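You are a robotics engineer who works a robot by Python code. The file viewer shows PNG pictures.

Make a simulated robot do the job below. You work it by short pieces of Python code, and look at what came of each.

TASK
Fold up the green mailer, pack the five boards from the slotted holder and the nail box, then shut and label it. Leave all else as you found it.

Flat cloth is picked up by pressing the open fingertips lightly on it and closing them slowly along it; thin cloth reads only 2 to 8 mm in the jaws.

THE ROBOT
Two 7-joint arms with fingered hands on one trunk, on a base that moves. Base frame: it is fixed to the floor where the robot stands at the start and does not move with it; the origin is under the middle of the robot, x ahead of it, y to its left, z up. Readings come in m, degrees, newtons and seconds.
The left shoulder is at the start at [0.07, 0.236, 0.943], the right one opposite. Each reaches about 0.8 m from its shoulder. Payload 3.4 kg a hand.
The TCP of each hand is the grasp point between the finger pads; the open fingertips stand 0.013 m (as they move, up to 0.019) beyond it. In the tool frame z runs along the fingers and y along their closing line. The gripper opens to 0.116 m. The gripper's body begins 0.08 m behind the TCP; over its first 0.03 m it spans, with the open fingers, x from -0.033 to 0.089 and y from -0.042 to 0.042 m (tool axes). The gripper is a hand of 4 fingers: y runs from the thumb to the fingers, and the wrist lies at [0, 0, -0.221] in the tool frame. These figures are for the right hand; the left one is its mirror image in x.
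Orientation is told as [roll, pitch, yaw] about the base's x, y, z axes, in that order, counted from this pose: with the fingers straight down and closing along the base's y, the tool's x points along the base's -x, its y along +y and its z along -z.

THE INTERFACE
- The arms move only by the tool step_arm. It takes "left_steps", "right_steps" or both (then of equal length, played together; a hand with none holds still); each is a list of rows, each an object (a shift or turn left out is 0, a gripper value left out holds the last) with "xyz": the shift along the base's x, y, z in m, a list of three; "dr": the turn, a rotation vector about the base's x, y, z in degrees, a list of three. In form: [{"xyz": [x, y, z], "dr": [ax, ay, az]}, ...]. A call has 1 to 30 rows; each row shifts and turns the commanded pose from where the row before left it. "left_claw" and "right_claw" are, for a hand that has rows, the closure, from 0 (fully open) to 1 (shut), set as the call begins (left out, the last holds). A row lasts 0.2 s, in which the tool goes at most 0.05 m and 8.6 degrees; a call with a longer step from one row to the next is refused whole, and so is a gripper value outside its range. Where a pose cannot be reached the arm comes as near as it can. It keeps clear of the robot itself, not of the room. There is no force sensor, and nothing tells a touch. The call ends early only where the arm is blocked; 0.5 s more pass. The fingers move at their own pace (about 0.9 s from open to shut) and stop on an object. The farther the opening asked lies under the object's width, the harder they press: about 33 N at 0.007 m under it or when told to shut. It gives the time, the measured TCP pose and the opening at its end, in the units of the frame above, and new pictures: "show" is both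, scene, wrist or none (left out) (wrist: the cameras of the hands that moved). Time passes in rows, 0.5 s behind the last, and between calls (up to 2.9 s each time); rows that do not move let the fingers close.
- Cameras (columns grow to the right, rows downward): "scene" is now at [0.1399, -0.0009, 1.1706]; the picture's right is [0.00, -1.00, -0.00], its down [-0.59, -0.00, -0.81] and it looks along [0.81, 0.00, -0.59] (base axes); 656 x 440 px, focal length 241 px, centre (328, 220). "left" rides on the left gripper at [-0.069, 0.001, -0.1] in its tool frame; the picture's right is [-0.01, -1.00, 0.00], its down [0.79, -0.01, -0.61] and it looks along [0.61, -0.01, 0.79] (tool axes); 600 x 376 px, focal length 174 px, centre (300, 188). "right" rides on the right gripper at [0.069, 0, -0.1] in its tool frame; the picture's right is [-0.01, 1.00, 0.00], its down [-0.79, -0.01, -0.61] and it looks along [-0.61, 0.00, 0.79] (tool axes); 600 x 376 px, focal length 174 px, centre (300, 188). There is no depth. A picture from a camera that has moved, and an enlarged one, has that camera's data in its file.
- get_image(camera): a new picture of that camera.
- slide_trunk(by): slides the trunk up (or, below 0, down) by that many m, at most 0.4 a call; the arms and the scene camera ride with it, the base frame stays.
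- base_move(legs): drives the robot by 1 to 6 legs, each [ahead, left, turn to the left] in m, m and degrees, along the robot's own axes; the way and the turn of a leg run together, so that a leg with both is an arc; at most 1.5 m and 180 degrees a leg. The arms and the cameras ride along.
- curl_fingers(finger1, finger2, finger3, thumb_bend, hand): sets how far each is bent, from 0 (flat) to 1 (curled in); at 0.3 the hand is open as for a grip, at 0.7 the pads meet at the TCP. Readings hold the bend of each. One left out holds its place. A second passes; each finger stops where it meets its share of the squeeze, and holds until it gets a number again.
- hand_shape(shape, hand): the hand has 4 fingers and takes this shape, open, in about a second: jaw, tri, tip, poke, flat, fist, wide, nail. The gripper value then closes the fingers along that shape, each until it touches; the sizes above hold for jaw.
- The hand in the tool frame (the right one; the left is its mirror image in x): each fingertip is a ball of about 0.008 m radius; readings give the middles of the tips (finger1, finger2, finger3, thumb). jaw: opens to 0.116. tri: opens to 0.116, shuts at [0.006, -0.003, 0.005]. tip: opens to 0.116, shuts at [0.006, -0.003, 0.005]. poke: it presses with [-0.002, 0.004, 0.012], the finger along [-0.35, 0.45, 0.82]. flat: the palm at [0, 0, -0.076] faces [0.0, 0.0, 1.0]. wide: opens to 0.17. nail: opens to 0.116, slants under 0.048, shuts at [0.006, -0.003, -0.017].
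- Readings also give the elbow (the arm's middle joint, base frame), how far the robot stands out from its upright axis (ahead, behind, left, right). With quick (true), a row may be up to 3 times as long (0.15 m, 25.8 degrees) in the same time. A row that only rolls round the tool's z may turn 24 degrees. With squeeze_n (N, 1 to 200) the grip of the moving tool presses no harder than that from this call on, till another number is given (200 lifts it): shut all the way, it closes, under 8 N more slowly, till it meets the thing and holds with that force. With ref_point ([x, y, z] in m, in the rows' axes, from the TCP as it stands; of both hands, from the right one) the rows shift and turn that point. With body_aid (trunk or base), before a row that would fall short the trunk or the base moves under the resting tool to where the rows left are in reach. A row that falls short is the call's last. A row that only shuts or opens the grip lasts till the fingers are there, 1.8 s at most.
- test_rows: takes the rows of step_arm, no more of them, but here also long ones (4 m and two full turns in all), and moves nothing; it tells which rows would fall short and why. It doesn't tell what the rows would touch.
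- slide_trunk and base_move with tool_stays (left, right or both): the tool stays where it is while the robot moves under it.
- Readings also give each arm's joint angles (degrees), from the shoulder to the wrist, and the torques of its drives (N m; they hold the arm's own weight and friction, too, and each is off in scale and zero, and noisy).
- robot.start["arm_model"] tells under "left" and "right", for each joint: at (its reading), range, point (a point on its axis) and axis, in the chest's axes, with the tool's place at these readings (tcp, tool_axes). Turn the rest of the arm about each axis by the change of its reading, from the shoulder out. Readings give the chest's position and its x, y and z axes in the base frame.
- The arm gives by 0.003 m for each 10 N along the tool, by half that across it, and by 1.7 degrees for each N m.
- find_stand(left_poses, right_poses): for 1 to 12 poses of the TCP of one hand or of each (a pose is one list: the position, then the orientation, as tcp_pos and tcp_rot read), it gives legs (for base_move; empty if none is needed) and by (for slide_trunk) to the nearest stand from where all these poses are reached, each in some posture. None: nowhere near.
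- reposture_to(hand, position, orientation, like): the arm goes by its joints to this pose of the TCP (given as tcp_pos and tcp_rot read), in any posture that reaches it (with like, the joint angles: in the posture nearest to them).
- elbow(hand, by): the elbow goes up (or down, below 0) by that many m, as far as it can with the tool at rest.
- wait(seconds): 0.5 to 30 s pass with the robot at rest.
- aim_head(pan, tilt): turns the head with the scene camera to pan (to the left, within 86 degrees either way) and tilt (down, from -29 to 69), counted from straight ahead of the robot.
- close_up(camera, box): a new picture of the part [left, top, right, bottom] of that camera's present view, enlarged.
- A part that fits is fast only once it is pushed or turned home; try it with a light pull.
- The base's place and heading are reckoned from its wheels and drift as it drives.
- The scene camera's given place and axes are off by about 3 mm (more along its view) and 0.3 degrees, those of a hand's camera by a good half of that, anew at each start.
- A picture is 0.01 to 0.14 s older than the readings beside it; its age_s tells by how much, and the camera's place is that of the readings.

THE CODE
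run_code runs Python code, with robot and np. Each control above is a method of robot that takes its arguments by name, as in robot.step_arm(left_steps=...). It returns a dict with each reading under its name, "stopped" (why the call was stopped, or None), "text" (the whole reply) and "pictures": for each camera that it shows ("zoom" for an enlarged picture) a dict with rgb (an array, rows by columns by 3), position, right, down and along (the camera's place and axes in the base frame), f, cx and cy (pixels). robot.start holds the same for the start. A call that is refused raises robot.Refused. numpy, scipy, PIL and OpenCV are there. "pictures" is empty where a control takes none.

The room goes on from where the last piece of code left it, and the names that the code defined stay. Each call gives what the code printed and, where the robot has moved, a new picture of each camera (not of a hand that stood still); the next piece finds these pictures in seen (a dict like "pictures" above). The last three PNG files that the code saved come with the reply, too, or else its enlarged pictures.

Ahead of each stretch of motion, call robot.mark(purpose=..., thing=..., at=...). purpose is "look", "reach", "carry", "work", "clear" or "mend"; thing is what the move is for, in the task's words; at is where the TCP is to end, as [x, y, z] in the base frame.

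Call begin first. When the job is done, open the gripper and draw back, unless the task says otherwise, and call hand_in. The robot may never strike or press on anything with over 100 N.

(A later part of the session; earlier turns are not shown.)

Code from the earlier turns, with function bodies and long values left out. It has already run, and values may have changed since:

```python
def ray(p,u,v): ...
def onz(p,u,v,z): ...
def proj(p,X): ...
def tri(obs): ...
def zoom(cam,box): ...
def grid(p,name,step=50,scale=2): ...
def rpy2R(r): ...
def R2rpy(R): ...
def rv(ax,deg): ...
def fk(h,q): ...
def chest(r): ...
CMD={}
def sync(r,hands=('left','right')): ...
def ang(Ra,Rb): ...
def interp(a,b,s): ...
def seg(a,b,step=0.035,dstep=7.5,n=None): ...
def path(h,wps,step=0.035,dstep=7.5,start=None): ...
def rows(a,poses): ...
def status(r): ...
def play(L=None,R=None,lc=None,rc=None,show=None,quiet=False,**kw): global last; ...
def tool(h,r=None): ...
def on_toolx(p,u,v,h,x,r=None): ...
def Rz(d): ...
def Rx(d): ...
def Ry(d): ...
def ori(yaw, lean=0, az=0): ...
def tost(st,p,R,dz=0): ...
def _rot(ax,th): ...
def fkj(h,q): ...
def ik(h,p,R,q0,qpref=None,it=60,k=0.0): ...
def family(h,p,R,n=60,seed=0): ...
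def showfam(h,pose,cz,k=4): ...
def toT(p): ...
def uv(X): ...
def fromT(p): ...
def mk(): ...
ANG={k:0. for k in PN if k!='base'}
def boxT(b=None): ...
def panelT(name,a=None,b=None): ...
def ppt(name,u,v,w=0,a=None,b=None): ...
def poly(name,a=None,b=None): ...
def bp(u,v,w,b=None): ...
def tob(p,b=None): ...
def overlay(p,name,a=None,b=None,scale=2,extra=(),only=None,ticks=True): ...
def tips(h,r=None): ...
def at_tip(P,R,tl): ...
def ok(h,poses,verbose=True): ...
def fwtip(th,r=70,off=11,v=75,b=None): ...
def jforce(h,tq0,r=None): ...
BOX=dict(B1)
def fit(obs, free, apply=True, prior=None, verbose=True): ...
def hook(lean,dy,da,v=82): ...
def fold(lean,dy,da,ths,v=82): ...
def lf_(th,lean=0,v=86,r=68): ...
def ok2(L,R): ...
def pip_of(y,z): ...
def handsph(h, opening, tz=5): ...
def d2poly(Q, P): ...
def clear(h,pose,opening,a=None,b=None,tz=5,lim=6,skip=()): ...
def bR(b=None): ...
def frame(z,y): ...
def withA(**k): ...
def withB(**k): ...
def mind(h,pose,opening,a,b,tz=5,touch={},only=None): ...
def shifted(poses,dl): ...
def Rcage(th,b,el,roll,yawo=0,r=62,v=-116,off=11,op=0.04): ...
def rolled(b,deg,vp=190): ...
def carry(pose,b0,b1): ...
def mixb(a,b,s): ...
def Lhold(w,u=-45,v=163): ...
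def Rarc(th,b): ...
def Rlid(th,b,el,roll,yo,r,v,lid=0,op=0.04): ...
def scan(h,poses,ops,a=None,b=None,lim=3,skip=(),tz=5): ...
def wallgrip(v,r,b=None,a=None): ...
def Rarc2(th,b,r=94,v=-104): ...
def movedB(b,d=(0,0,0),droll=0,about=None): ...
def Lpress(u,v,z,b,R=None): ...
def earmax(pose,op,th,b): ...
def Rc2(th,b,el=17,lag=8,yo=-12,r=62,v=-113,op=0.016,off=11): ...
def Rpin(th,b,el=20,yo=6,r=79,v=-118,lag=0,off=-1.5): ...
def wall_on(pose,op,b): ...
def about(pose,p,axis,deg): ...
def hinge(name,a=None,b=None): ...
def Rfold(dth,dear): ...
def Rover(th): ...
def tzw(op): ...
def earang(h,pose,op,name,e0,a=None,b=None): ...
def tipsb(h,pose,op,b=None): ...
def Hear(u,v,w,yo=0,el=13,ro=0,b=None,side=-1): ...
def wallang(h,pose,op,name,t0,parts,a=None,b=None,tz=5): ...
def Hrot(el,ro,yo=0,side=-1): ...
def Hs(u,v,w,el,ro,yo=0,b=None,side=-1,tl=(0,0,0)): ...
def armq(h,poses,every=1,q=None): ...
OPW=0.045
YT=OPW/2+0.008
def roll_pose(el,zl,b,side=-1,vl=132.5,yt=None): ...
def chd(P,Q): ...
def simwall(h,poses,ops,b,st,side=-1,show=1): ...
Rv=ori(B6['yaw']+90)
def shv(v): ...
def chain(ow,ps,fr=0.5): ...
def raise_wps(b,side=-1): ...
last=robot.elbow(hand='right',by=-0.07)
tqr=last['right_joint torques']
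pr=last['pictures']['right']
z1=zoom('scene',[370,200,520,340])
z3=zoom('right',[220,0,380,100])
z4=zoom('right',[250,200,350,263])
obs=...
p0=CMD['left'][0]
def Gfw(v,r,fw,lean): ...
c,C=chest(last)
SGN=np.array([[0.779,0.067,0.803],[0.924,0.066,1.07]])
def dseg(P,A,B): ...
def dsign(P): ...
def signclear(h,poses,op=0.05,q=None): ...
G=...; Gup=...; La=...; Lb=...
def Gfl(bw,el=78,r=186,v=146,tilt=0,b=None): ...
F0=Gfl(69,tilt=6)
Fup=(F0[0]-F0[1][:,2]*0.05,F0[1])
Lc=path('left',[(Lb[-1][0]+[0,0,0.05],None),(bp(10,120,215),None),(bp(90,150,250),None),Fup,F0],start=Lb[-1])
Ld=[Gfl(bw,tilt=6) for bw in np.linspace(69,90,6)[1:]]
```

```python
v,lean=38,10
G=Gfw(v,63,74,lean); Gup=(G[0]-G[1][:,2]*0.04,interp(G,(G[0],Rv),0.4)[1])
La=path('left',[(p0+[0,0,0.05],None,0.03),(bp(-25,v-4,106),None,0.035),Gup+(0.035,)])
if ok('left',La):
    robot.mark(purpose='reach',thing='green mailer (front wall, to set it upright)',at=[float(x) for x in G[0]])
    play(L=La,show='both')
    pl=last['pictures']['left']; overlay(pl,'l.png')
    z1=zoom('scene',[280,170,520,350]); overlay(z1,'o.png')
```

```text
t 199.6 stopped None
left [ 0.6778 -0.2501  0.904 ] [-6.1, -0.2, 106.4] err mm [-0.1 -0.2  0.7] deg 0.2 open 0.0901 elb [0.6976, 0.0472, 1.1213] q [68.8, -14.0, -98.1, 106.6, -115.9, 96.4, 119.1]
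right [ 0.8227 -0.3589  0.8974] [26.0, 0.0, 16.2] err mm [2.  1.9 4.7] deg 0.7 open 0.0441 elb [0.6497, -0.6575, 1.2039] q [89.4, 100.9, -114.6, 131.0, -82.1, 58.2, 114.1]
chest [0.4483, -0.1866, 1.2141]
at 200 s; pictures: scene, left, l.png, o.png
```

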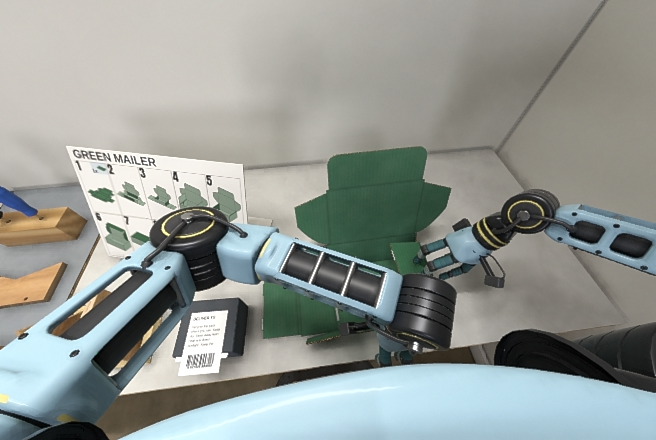

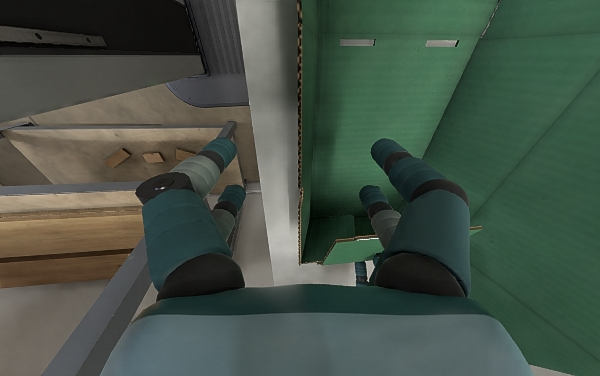

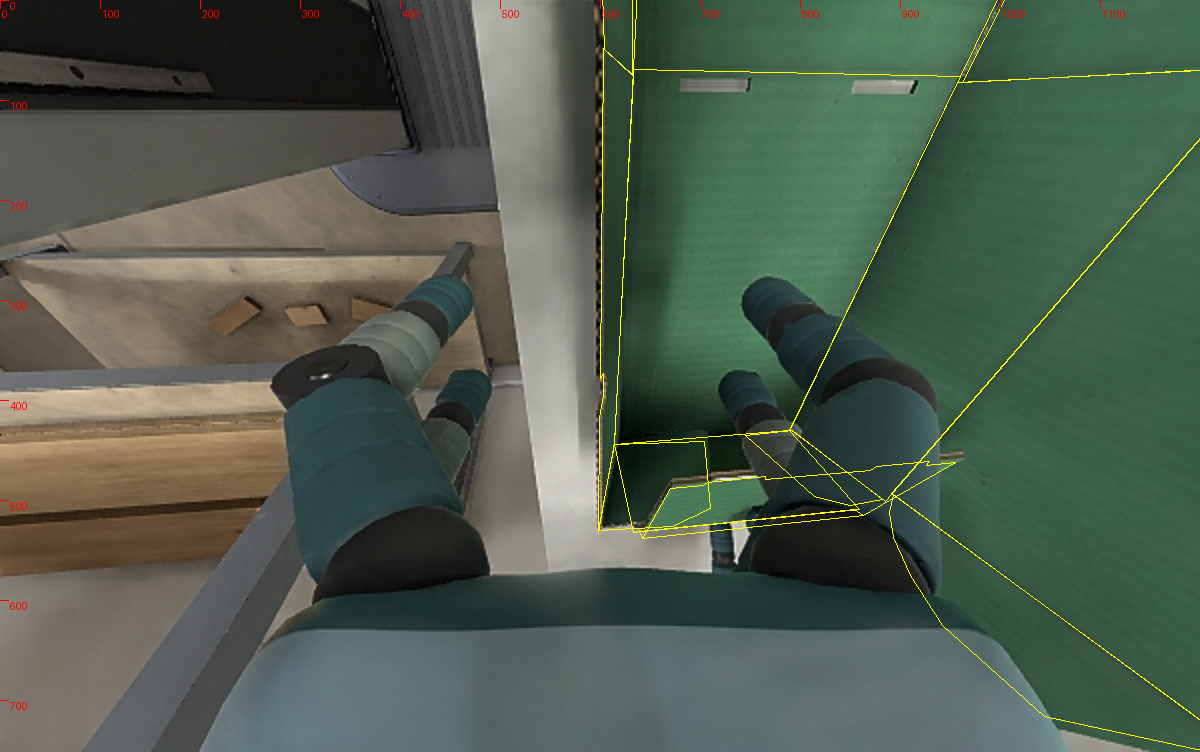

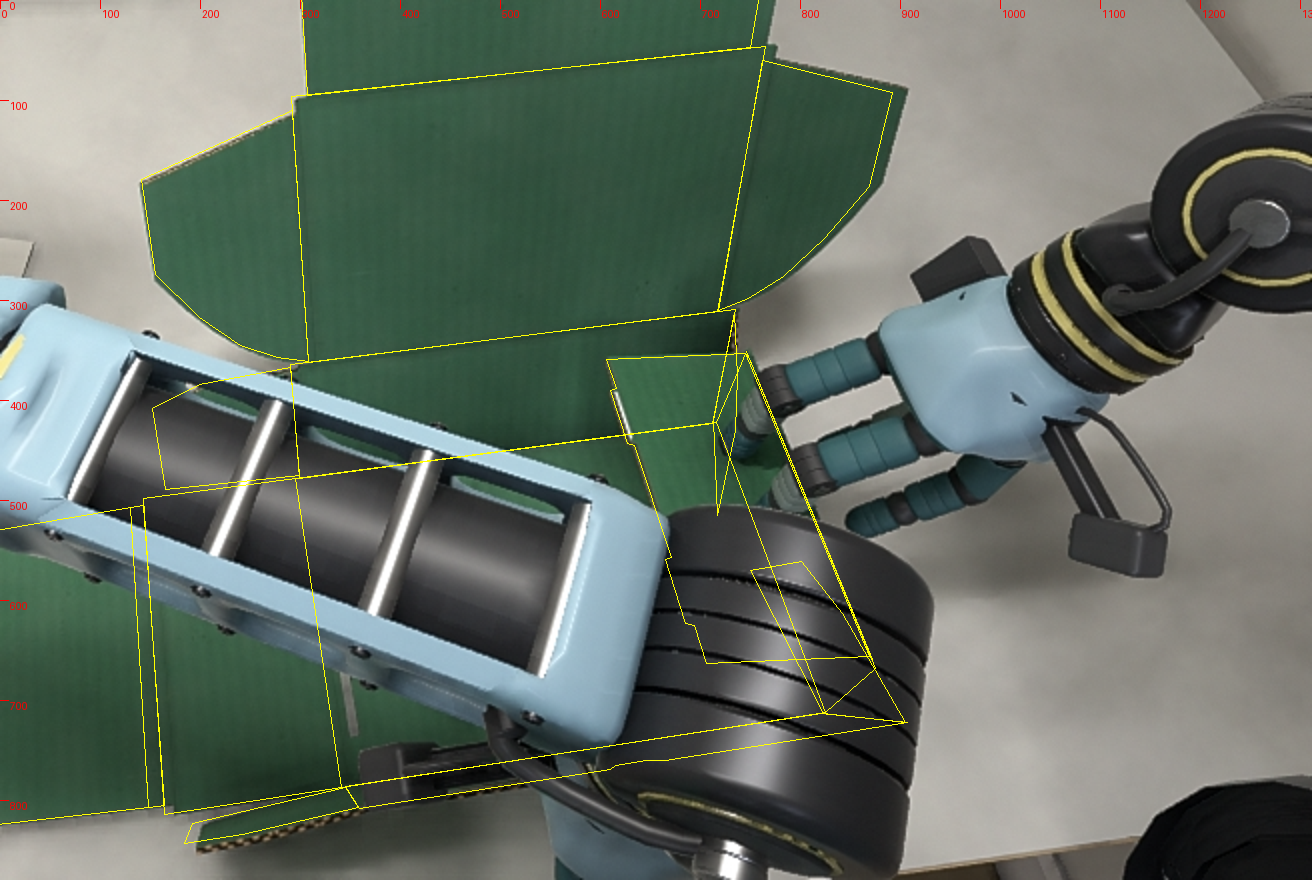

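```python
G=Gfw(v,63,73.5,lean)
La=path('left',[G+(0.02,)])
Lb=[Gfw(v,63-4*min(1,2*s),73.5+18*s,lean-19*s) for s in np.linspace(0,1,7)[1:]]
if ok('left',La+Lb):
    play(L=La,lc=1-0.035/0.116,quiet=True)
    play(L=[G],lc=1.0,quiet=True)
    robot.mark(purpose='work',thing='green mailer (front wall, upright)',at=[float(x) for x in Lb[-1][0]])
    play(L=Lb,show='both')
    a=withA(fw=90)
    pl=last['pictures']['left']; overlay(pl,'l.png',a)
    z1=zoom('scene',[280,170,520,350]); overlay(z1,'o.png',a)
    pr=robot.get_image(camera='right')['pictures']['right']; overlay(pr,'r.png',a)
```

```text
t 205.5 stopped None
left [ 0.7023 -0.2434  0.8637] [8.7, 0.1, 106.3] err mm [-0.3 -0.8  0.9] deg 0.3 open 0.0008 elb [0.684, 0.0736, 1.0932] q [64.1, -8.5, -96.4, 94.8, -107.3, 87.9, 102.6]
right [ 0.8227 -0.3612  0.8958] [25.6, 0.2, 16.3] err mm [ 2.  -0.4  3.1] deg 0.3 open 0.0444 elb [0.6507, -0.6558, 1.2042] q [89.4, 100.8, -114.6, 130.9, -82.4, 58.2, 114.2]
chest [0.4494, -0.1871, 1.2131]
at 205 s; pictures: scene, left, l.png, o.png, r.png
```

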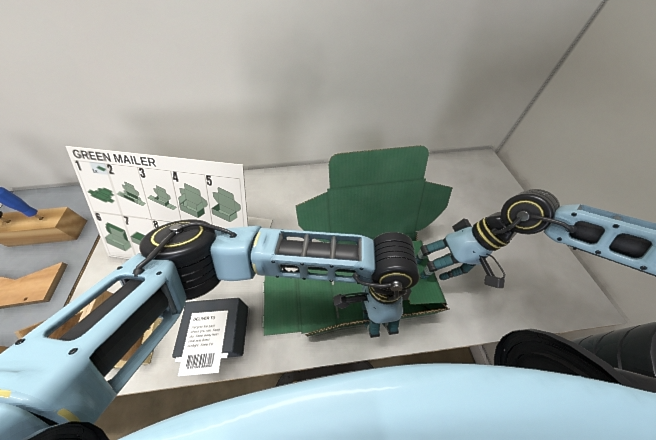

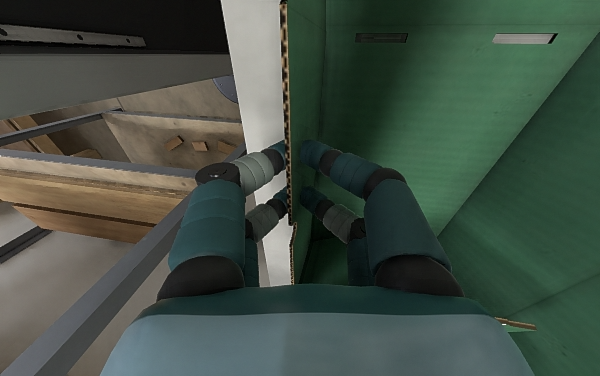

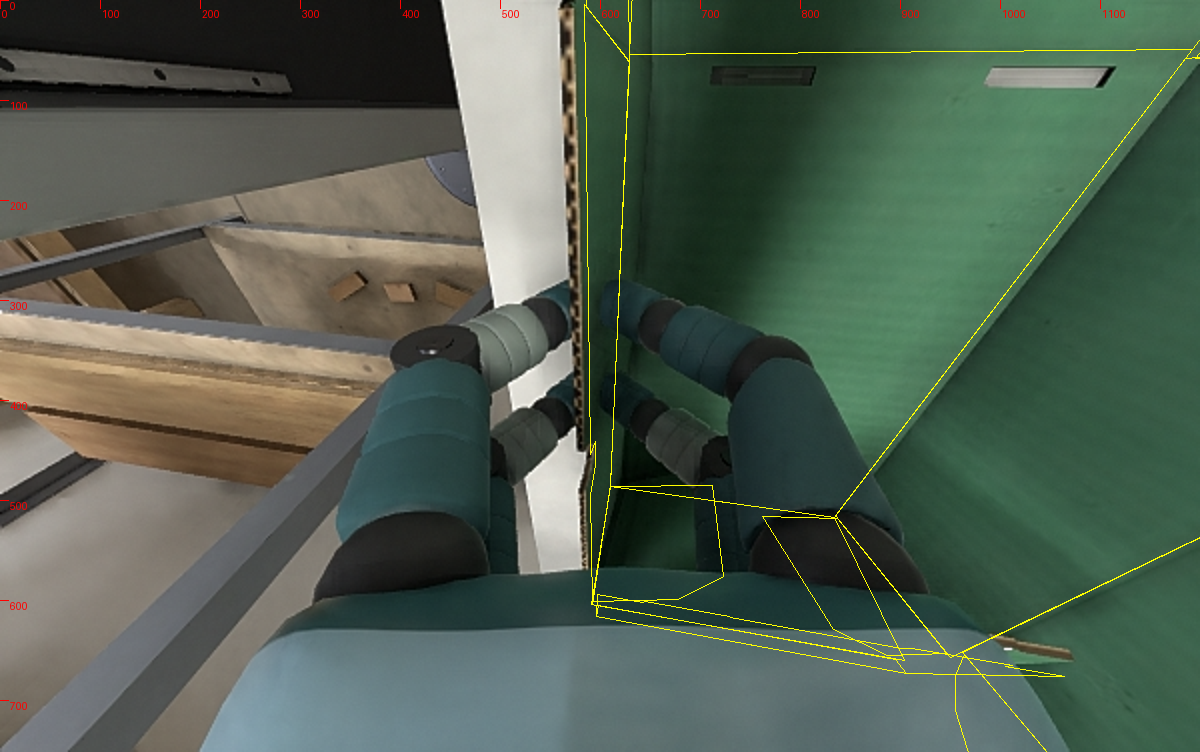

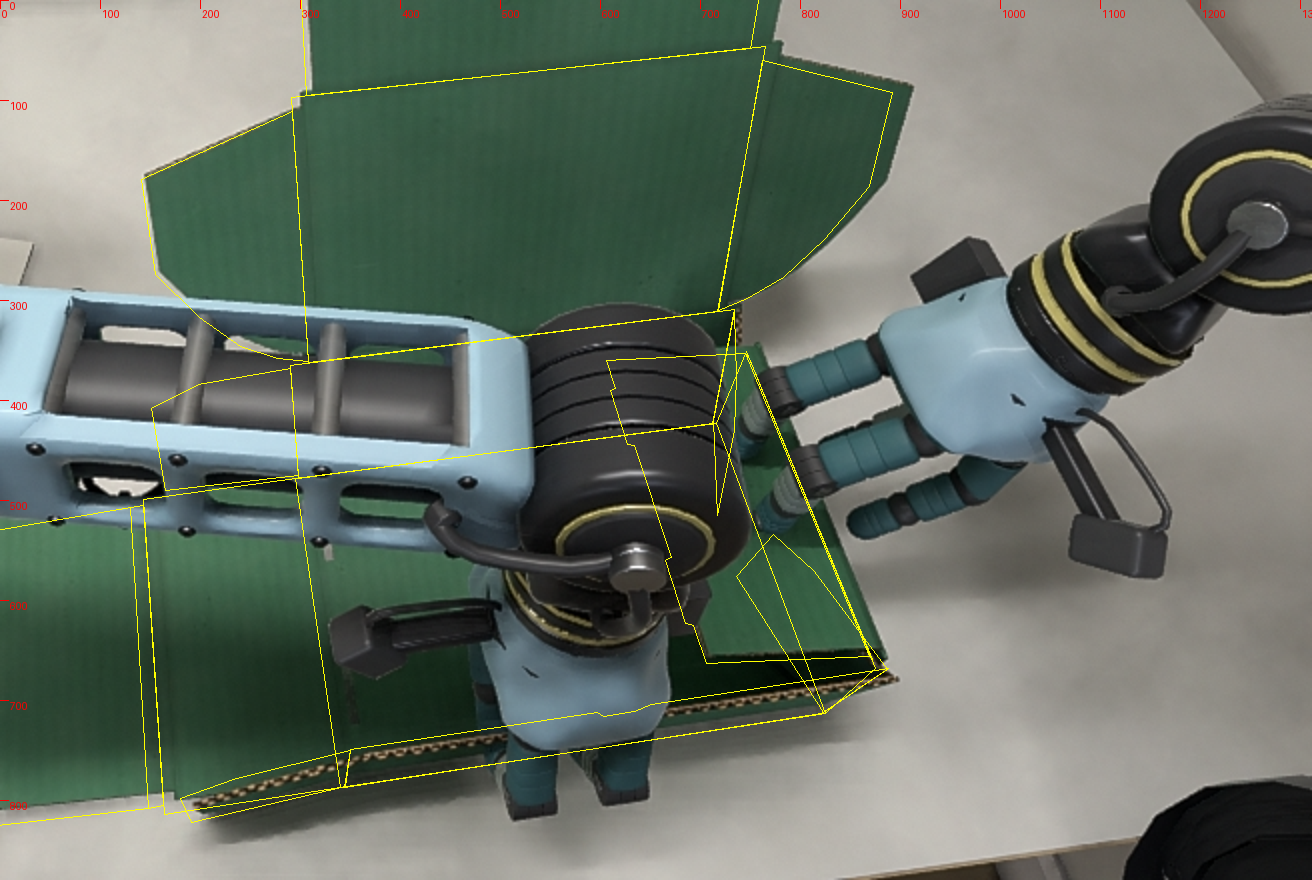

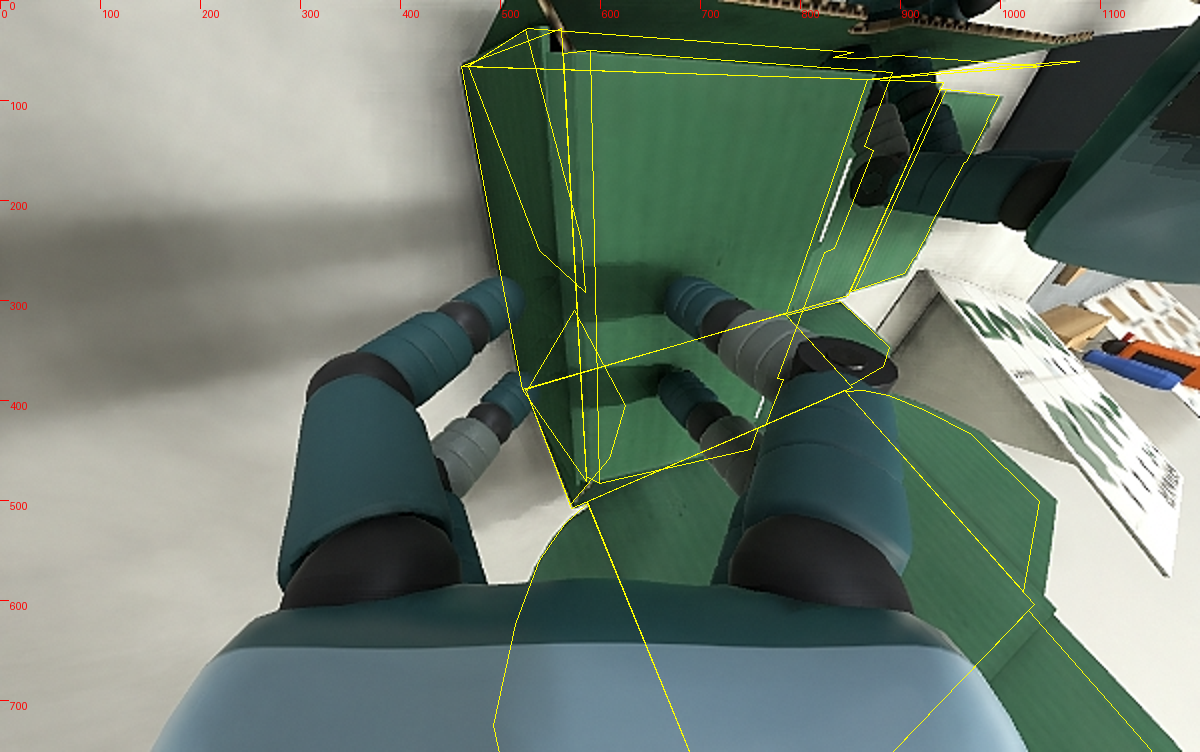

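```python
ANG.update(fw=85)
obs=[(pl,'base',-58,112.7,711,86),(pl,'base',-25,112.7,811,86),(pl,'base',25,112.7,986,87),(pl,'base',58,112.7,1104,87),(pl,'fw',-161.5,119.5,572,5),(pl,'fw',-161.5,12,586,450),(z1,'fw',-161.5,-119.5,897,678),(z1,'owL',-80,206,174,803),(pr,'base',-80,-121.5,462,67,-3),(z1,'flL',282,181,143,173),(z1,'flR',282,-181,913,86),(z1,'lid',315,110,298,93),(z1,'lid',315,-110,783,41),(z1,'iwR',-73,-293,706,657,-3),(z1,'owR',-80,-206,887,658,-3),(pr,'iwR',-73,-293,872,72,-3),(pr,'owR',-80,-206,541,31,-3)]
fit(obs,['x','y','yaw','fw','bw','owR','roR','iwR'])
overlay(pl,'l.png'); overlay(z1,'o.png')
```

```text
{'x': 0.794, 'y': -0.2564, 'yaw': 15.6, 'fw': 85.4, 'bw': 70.3, 'owR': 94.1, 'roR': 21.3, 'iwR': 57.1} res mm [1.2 1.3 2.7 2.6 1.1 1.3 2.1 5.4 2.2 2.1 5.6 0.3 4.1 0.4 1.7 3.6 1.6]
at 205 s; pictures: l.png, o.png
```

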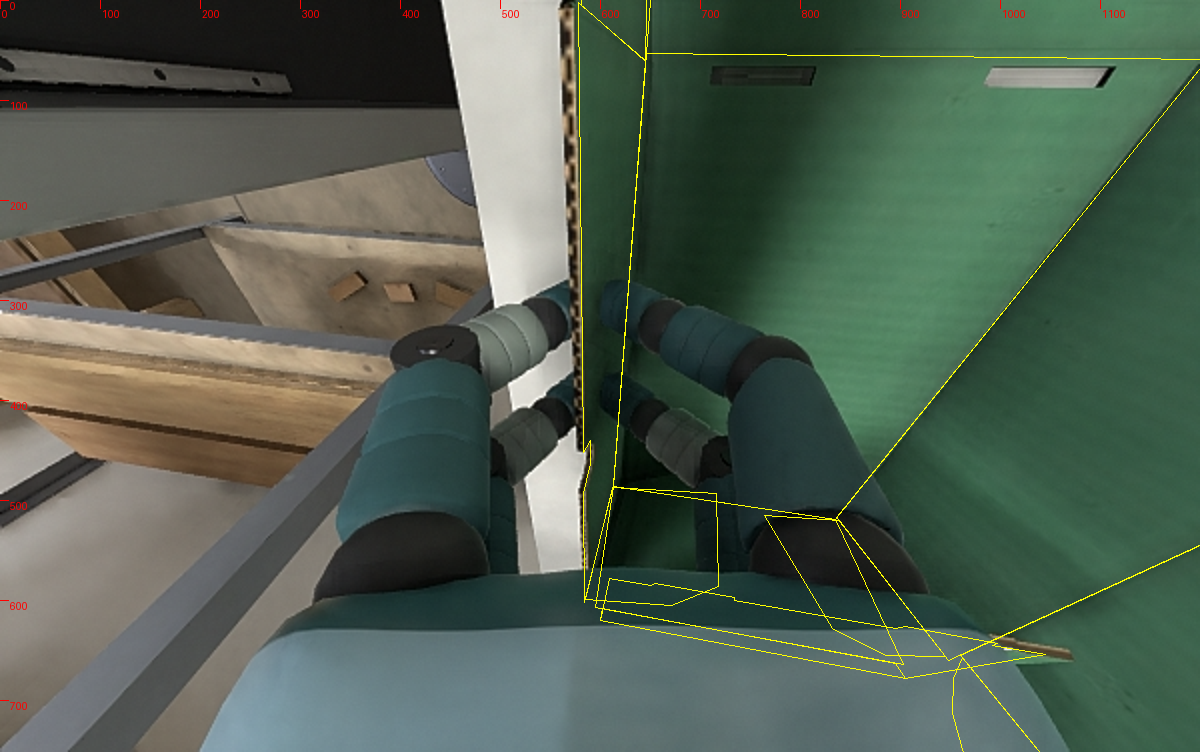

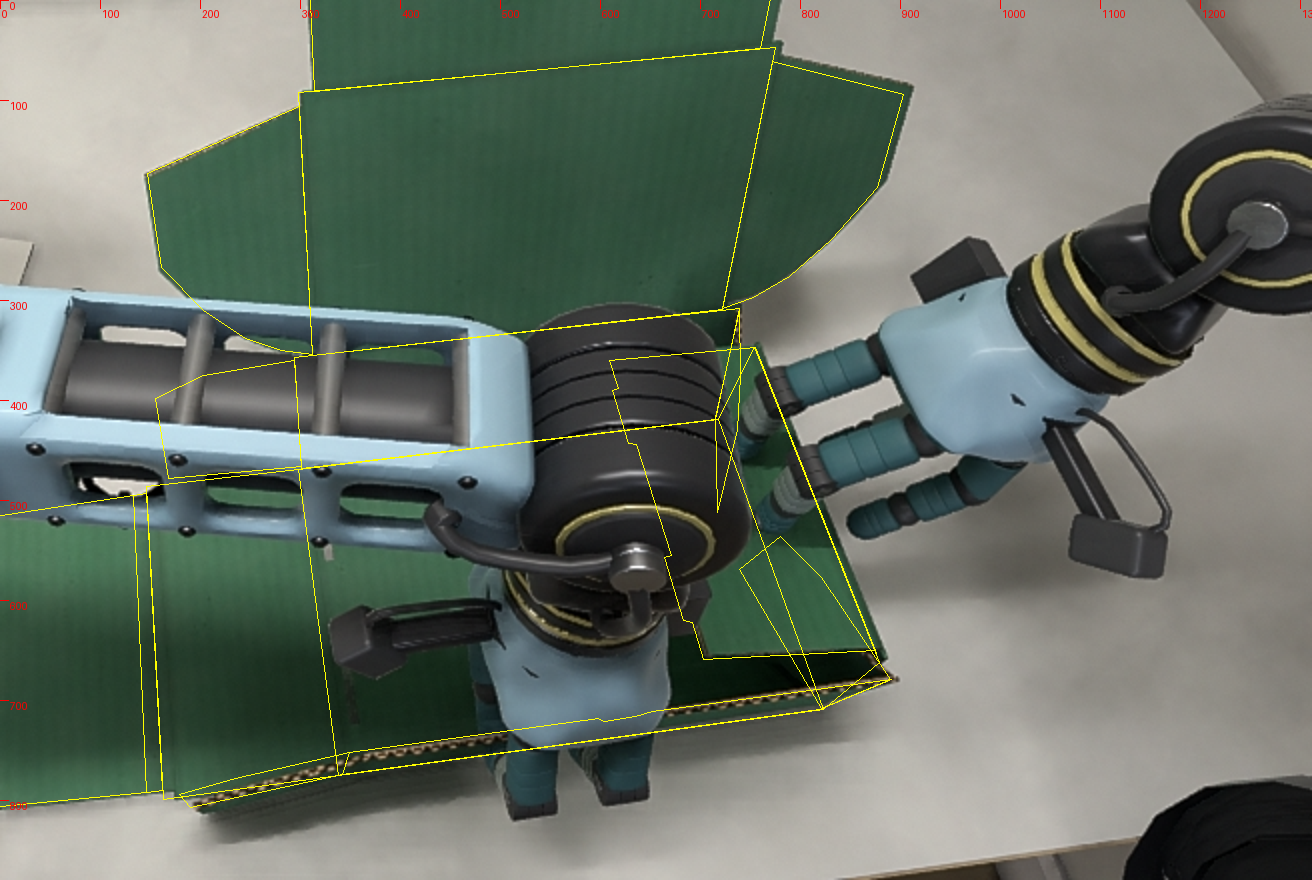

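```python
Gc=CMD['left']; ub=bR()[:,0]
G2=(Gc[0]+ub*0.006+[0,0,-0.002],Gc[1])
F0=Gfl(70.3,tilt=6); Fup=(F0[0]-F0[1][:,2]*0.045,F0[1])
Lc=path('left',[(G2[0]+[0,0,0.003],None,0.01),(G2[0]+[0,0,0.045],None,0.03),(bp(-20,100,200),None,0.045),(bp(70,145,248),None,0.045),Fup+(0.035,)],start=G2)
g=scan('left',Lc[2:],0.05,withA(fw=87),lim=8); print(min(signclear('left',Lc+[F0])))
if g and ok('left',seg(Gc,G2,n=2)+Lc+[F0]):
    play(L=seg(Gc,G2,n=2),quiet=True)
    robot.mark(purpose='reach',thing='green mailer (lid flap, to hold the back wall upright)',at=[float(x) for x in F0[0]])
    play(L=Lc,lc=1-0.05/0.116,show='both')
    pl=last['pictures']['left']; overlay(pl,'l.png')
    z1=zoom('scene',[280,170,520,350]); overlay(z1,'o.png')
    pr=robot.get_image(camera='right')['pictures']['right']; overlay(pr,'r.png')
```

```text
left 8 flL:f3tip+4
(0.034, 0.068)
at 205 s; pictures: none, as the robot has not moved
```

```python
Lc=path('left',[(G2[0]+[0,0,0.003],None,0.01),(G2[0]+[0,0,0.045],None,0.03),(bp(-20,100,200),None,0.045),(bp(80,148,250),interp(G2,Fup,0.5)[1],0.045),Fup+(0.035,)],start=G2)
g=scan('left',Lc[2:],0.05,withA(fw=87),lim=8); print(min(signclear('left',Lc+[F0])))
if not g:
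    Fup=(F0[0]-F0[1][:,2]*0.055,F0[1])
    Lc=path('left',[(G2[0]+[0,0,0.003],None,0.01),(G2[0]+[0,0,0.045],None,0.03),(bp(-20,100,205),None,0.045),(bp(80,148,258),interp(G2,Fup,0.5)[1],0.045),Fup+(0.035,)],start=G2)
    g=scan('left',Lc[2:],0.05,withA(fw=87),lim=8); print(min(signclear('left',Lc+[F0])))
if g and ok('left',seg(Gc,G2,n=2)+Lc+[F0]):
    play(L=seg(Gc,G2,n=2),quiet=True)
    robot.mark(purpose='reach',thing='green mailer (lid flap, to hold the back wall upright)',at=[float(x) for x in F0[0]])
    play(L=Lc,lc=1-0.05/0.116,show='both')
    pl=last['pictures']['left']; overlay(pl,'l.png')
    z1=zoom('scene',[280,170,520,350]); overlay(z1,'o.png')
    pr=robot.get_image(camera='right')['pictures']['right']; overlay(pr,'r.png')
```

```text
left 8 flL:f3tip+6
(0.034, 0.068)
(0.034, 0.067)
t 209.6 stopped None
left [ 0.9027 -0.0612  1.0314] [14.1, 11.4, 108.3] err mm [-0.2  1.4  0.7] deg 0.3 open 0.0498 elb [0.6931, 0.1668, 1.1859] q [83.7, 10.9, -74.5, 71.6, -82.5, 98.5, 60.6]
right [ 0.8242 -0.358   0.8951] [25.3, -0.1, 16.3] err mm [3.5 2.8 2.4] deg 0.1 open 0.0451 elb [0.6503, -0.657, 1.199] q [89.6, 101.2, -114.1, 131.7, -82.9, 58.8, 115.0]
chest [0.4506, -0.1867, 1.2098]
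at 210 s; pictures: scene, left, l.png, o.png, r.png
```

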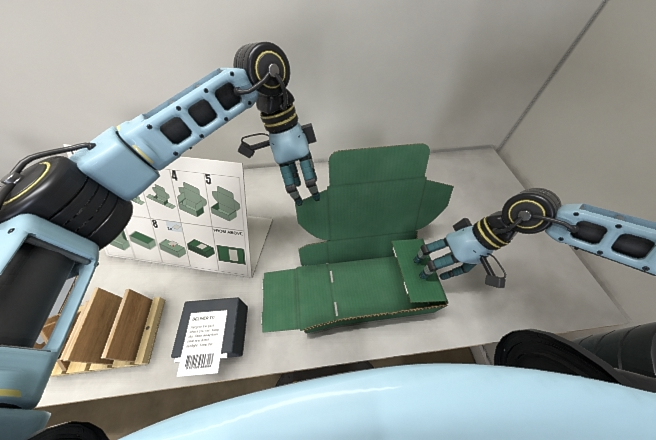

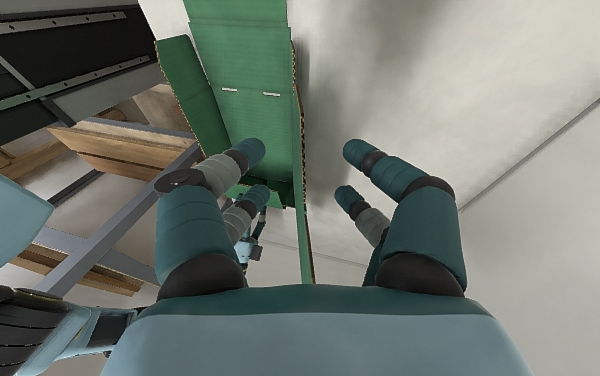

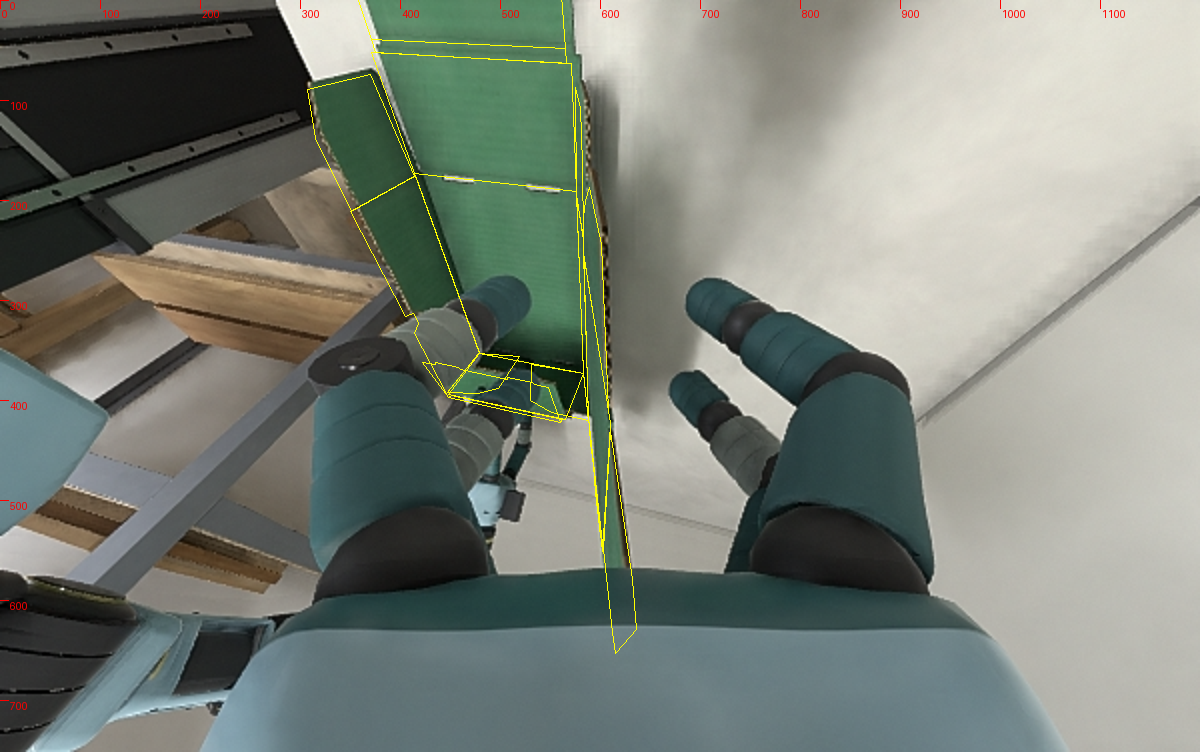

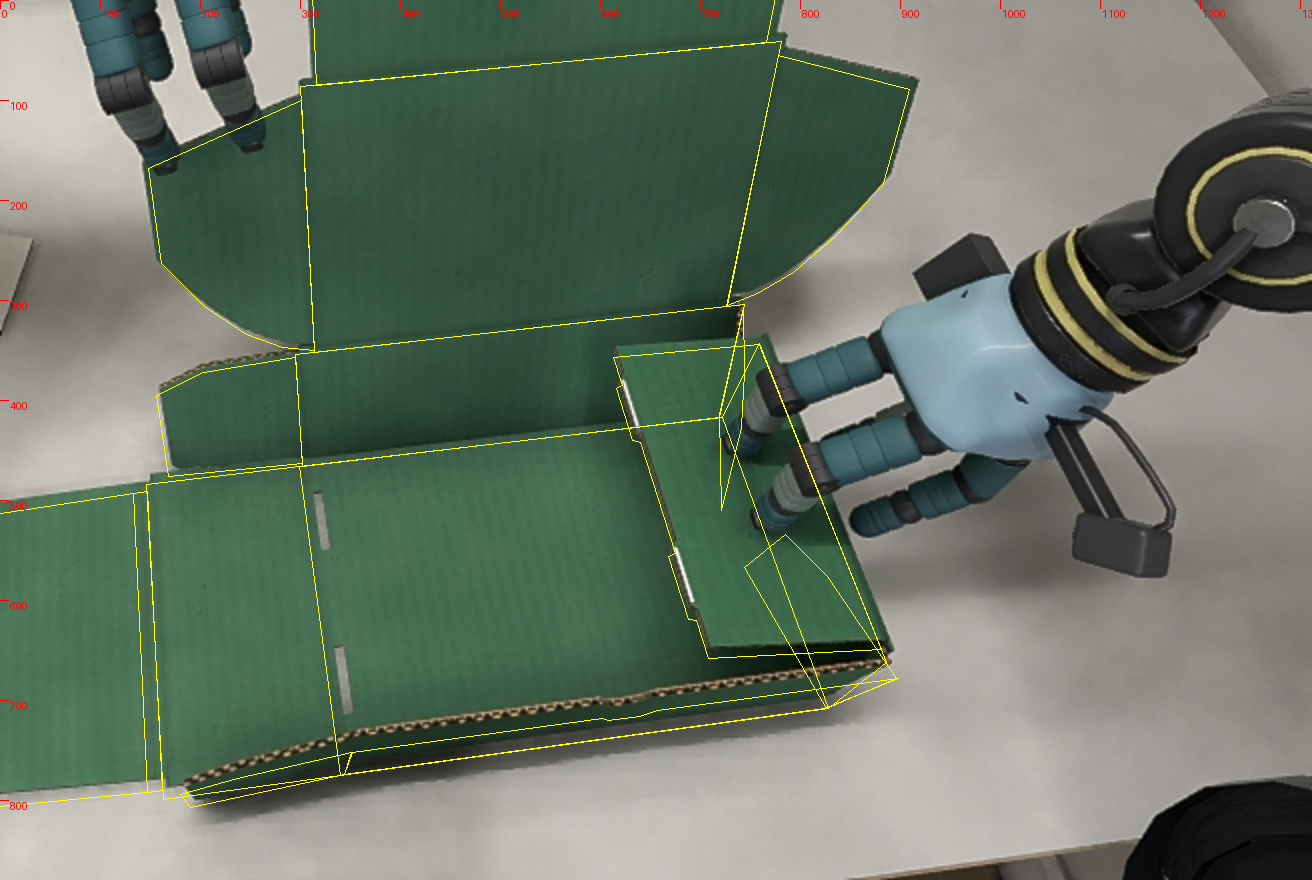

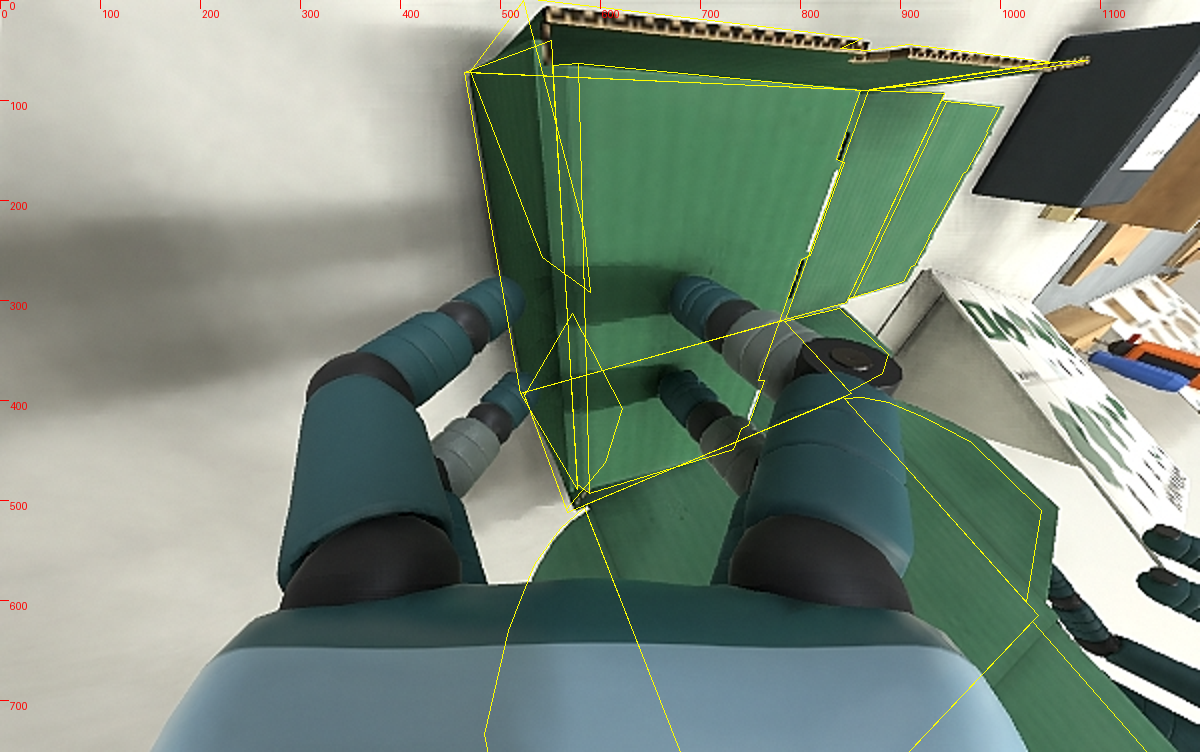

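```python
obs=[(z1,'base',-58,115,347,713),(z1,'base',58,115,318,492),(z1,'fw',-161.5,-119.5,889,661),(z1,'owL',-80,206,163,785),(z1,'owL',80,206,151,474),(pr,'base',-80,-121.5,470,73,-3),(z1,'flL',282,181,143,163),(z1,'flR',282,-181,918,79),(z1,'lid',315,110,301,80),(z1,'lid',315,-110,788,34),(z1,'iwR',-73,-293,710,647,-3),(z1,'iwR',73,-293,616,347,-3),(z1,'owR',-80,-206,892,650,-3),(pr,'iwR',-73,-293,860,88,-3),(pr,'owR',-80,-206,535,42,-3),(pr,'fw',-161.5,-119.5,545,16),(pl,'owL',80,206,580,57),(pl,'owL',-80,206,378,50)]
fit(obs,['x','y','yaw','fw','bw','owR','roR','iwR'])
bw0=ANG['bw']
F0=Gfl(bw0,tilt=6)
La=path('left',[F0+(0.02,)])
Ld=[Gfl(bw,r=186-2*min(1,(bw-bw0)/8),tilt=6) for bw in np.linspace(bw0,90,8)[1:]]
if ok('left',La+Ld):
    play(L=La,lc=1-0.035/0.116,quiet=True)
    play(L=[F0],lc=1.0,quiet=True)
    print(np.round(np.array(last['left_fingertips'])*1000,1))
    robot.mark(purpose='work',thing='green mailer (back wall, held upright by the lid)',at=[float(x) for x in Ld[-1][0]])
    play(L=Ld,show='both')
    a=withA(bw=90)
    pl=last['pictures']['left']; overlay(pl,'l.png',a)
    z1=zoom('scene',[280,170,520,350]); overlay(z1,'o.png',a)
    pr=robot.get_image(camera='right')['pictures']['right']; overlay(pr,'r.png',a)
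```

```text
{'x': 0.7977, 'y': -0.255, 'yaw': 14.9, 'fw': 87.4, 'bw': 70.8, 'owR': 92.5, 'roR': 22.0, 'iwR': 59.5} res mm [1.8 1.8 1.8 1.3 2.2 3.2 3.5 4.5 0.7 2.6 0.8 1.3 1.8 4.  2.3 4.  4.3 0.7]
[[-18.8   6.9   4.2]
 [ 18.9   6.    3.9]
 [ 19.9  -6.1   4.1]
 [-18.3  -5.4   3.3]]
t 215.3 stopped None
left [ 0.8377 -0.0922  0.9894] [-6.0, 12.0, 103.8] err mm [-1.1  0.7  1.6] deg 0.2 open 0.0002 elb [0.6643, 0.2191, 1.17] q [79.9, 22.3, -81.1, 109.8, -101.7, 85.1, 82.3]
right [ 0.8236 -0.3611  0.8952] [25.3, 0.1, 16.3] err mm [ 2.9 -0.3  2.5] deg 0.1 open 0.0445 elb [0.648, -0.6573, 1.1989] q [89.6, 101.0, -114.2, 131.5, -82.7, 58.9, 114.8]
chest [0.4497, -0.1867, 1.2094]
at 215 s; pictures: scene, left, l.png, o.png, r.png
```

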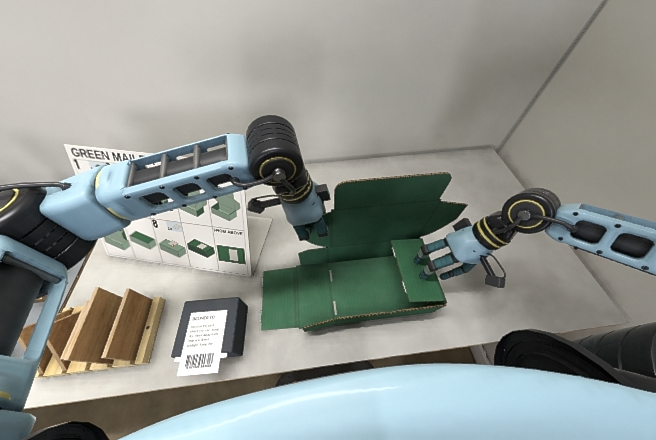

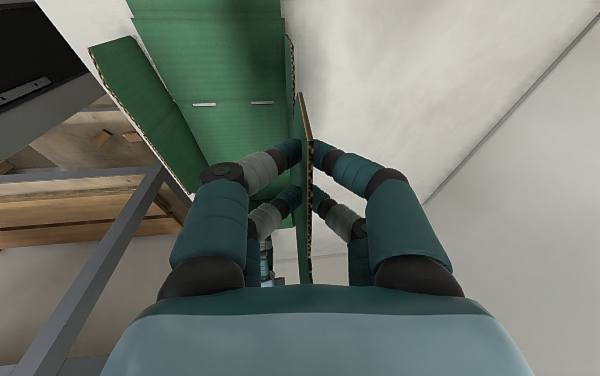

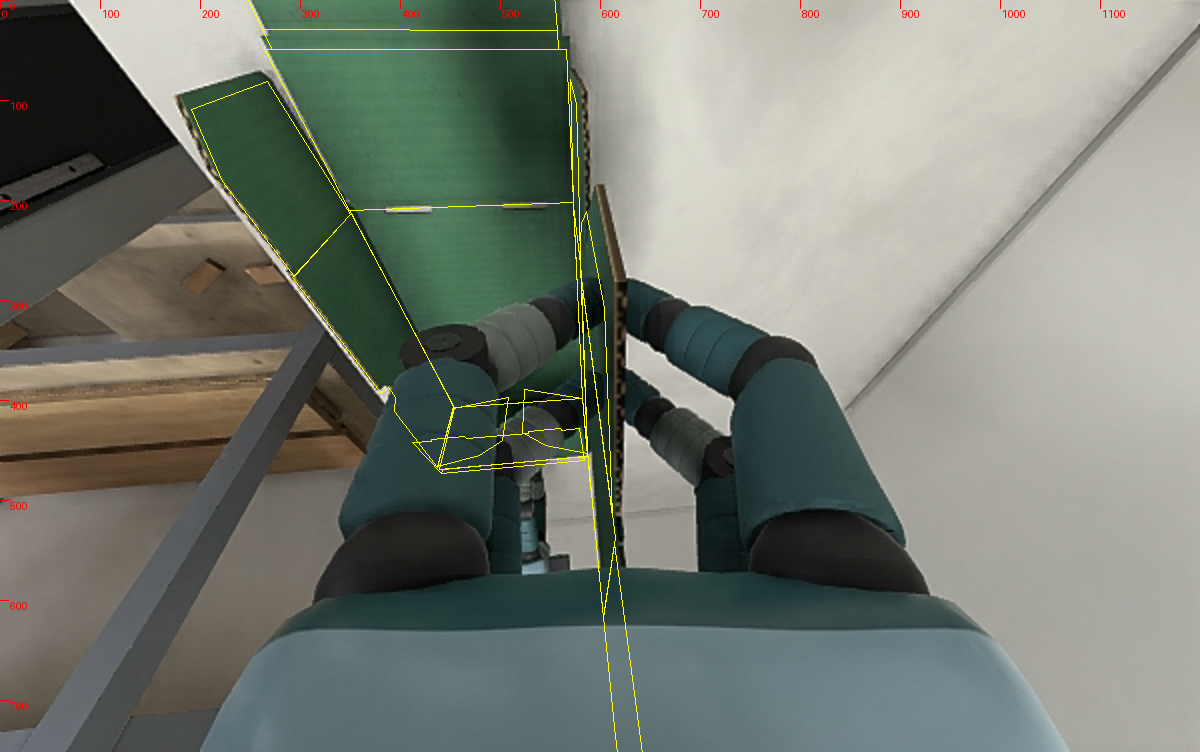

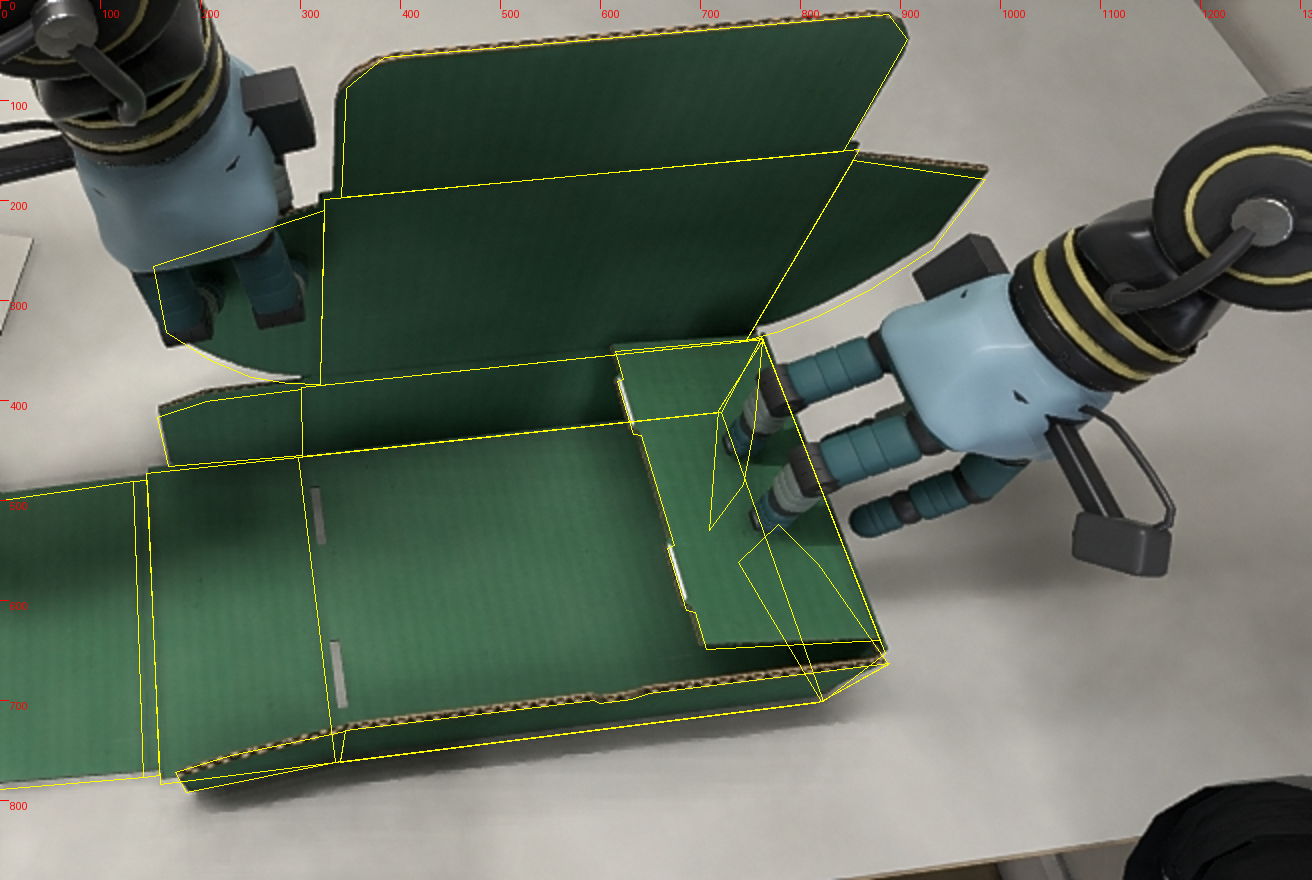

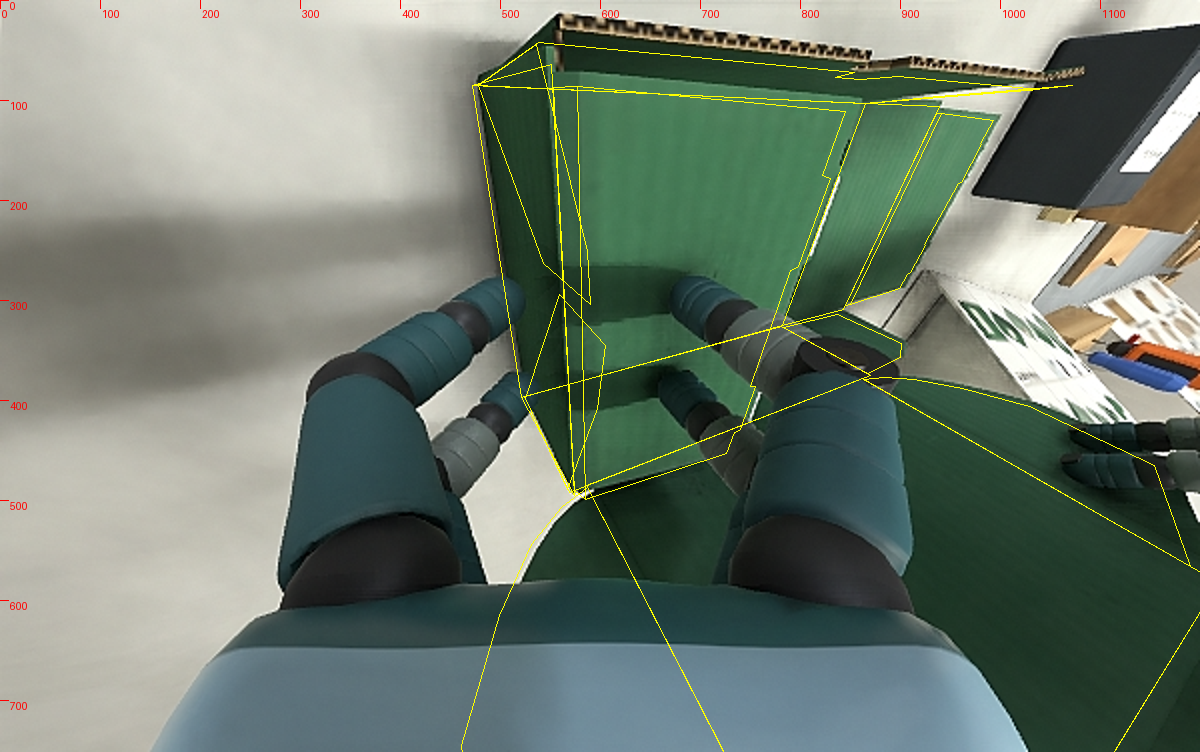

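```python
ANG.update(bw=89)
Bw=dict(BOX)
def roll_pose(el,zl,b,side=-1,vl=134,yt=None,u=0): return Hs(u,vl,zl,el,90,0,b,side,tl=(0,-(yt or YT),0.005))
print(tob(CMD['right'][0]))
pp=path('right',[roll_pose(e,z,Bw,vl=v,u=-6) for e,z,v in [(66,63,134),(78,56,134),(88,48,134)]],step=0.009,dstep=5)
st=simwall('right',pp,OPW,Bw,(90,88),show=2)
if ok('right',pp):
    robot.mark(purpose='work',thing='green mailer (right inner wall)',at=[float(x) for x in pp[-1][0]])
    play(R=pp,show='both'); print(toT(last['right_elbow']),np.round(np.array(last['right_fingertips'])*1000,1))
    ANG.update(owR=89,roR=60,iwR=80,feR=92,beR=92)
    pr=last['pictures']['right']; overlay(pr,'r.png')
    z1=zoom('scene',[370,200,520,340]); overlay(z1,'o.png')
    pl=robot.get_image(camera='left')['pictures']['left']; overlay(pl,'l.png')
```

```text
[  -5.1 -108.1   88.9]
0 ow 88.0 psi 105.0 [('f1tip', 'i', 40), ('f2tip', 'i', 40), ('f3tip', 'o', 64), ('thtip', 'o', 64)] | feR:thtip+1 beR:f3tip+1
2 ow 88.0 psi 119.0 [('f1tip', 'i', 44), ('f2tip', 'i', 44), ('f3tip', 'o', 60), ('thtip', 'o', 60)] | feR:thtip+2,thmid+6 beR:f3tip+1,f3mid+5
4 ow 88.0 psi 133.0 [('f1tip', 'i', 51), ('f2tip', 'i', 51), ('f3tip', 'o', 53), ('thtip', 'o', 53)] | feR:thtip+2,thmid+5 beR:f3tip+1,f3mid+4
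t 217.1 stopped None
left [ 0.8377 -0.0921  0.9895] [-6.2, 11.9, 103.8] err mm [-1.1  0.8  1.7] deg 0.2 open 0.0 elb [0.6643, 0.2191, 1.17] q [79.9, 22.3, -81.1, 109.9, -101.8, 85.1, 82.4]
right [ 0.8213 -0.3533  0.8602] [2.1, -0.1, 14.9] err mm [2.6 3.4 2.3] deg 0.1 open 0.0445 elb [0.7192, -0.6265, 1.1954] q [84.7, 84.1, -114.6, 136.9, -112.3, 68.7, 150.0]
chest [0.4498, -0.1862, 1.2094]
[ 0.527  -0.795   1.1954] [[ 19.3  30.7   5.3]
 [-19.2  29.7   5.3]
 [-19.1 -30.4   5. ]
 [ 19.3 -30.8   4.7]]
at 217 s; pictures: scene, right, r.png, o.png, l.png
```

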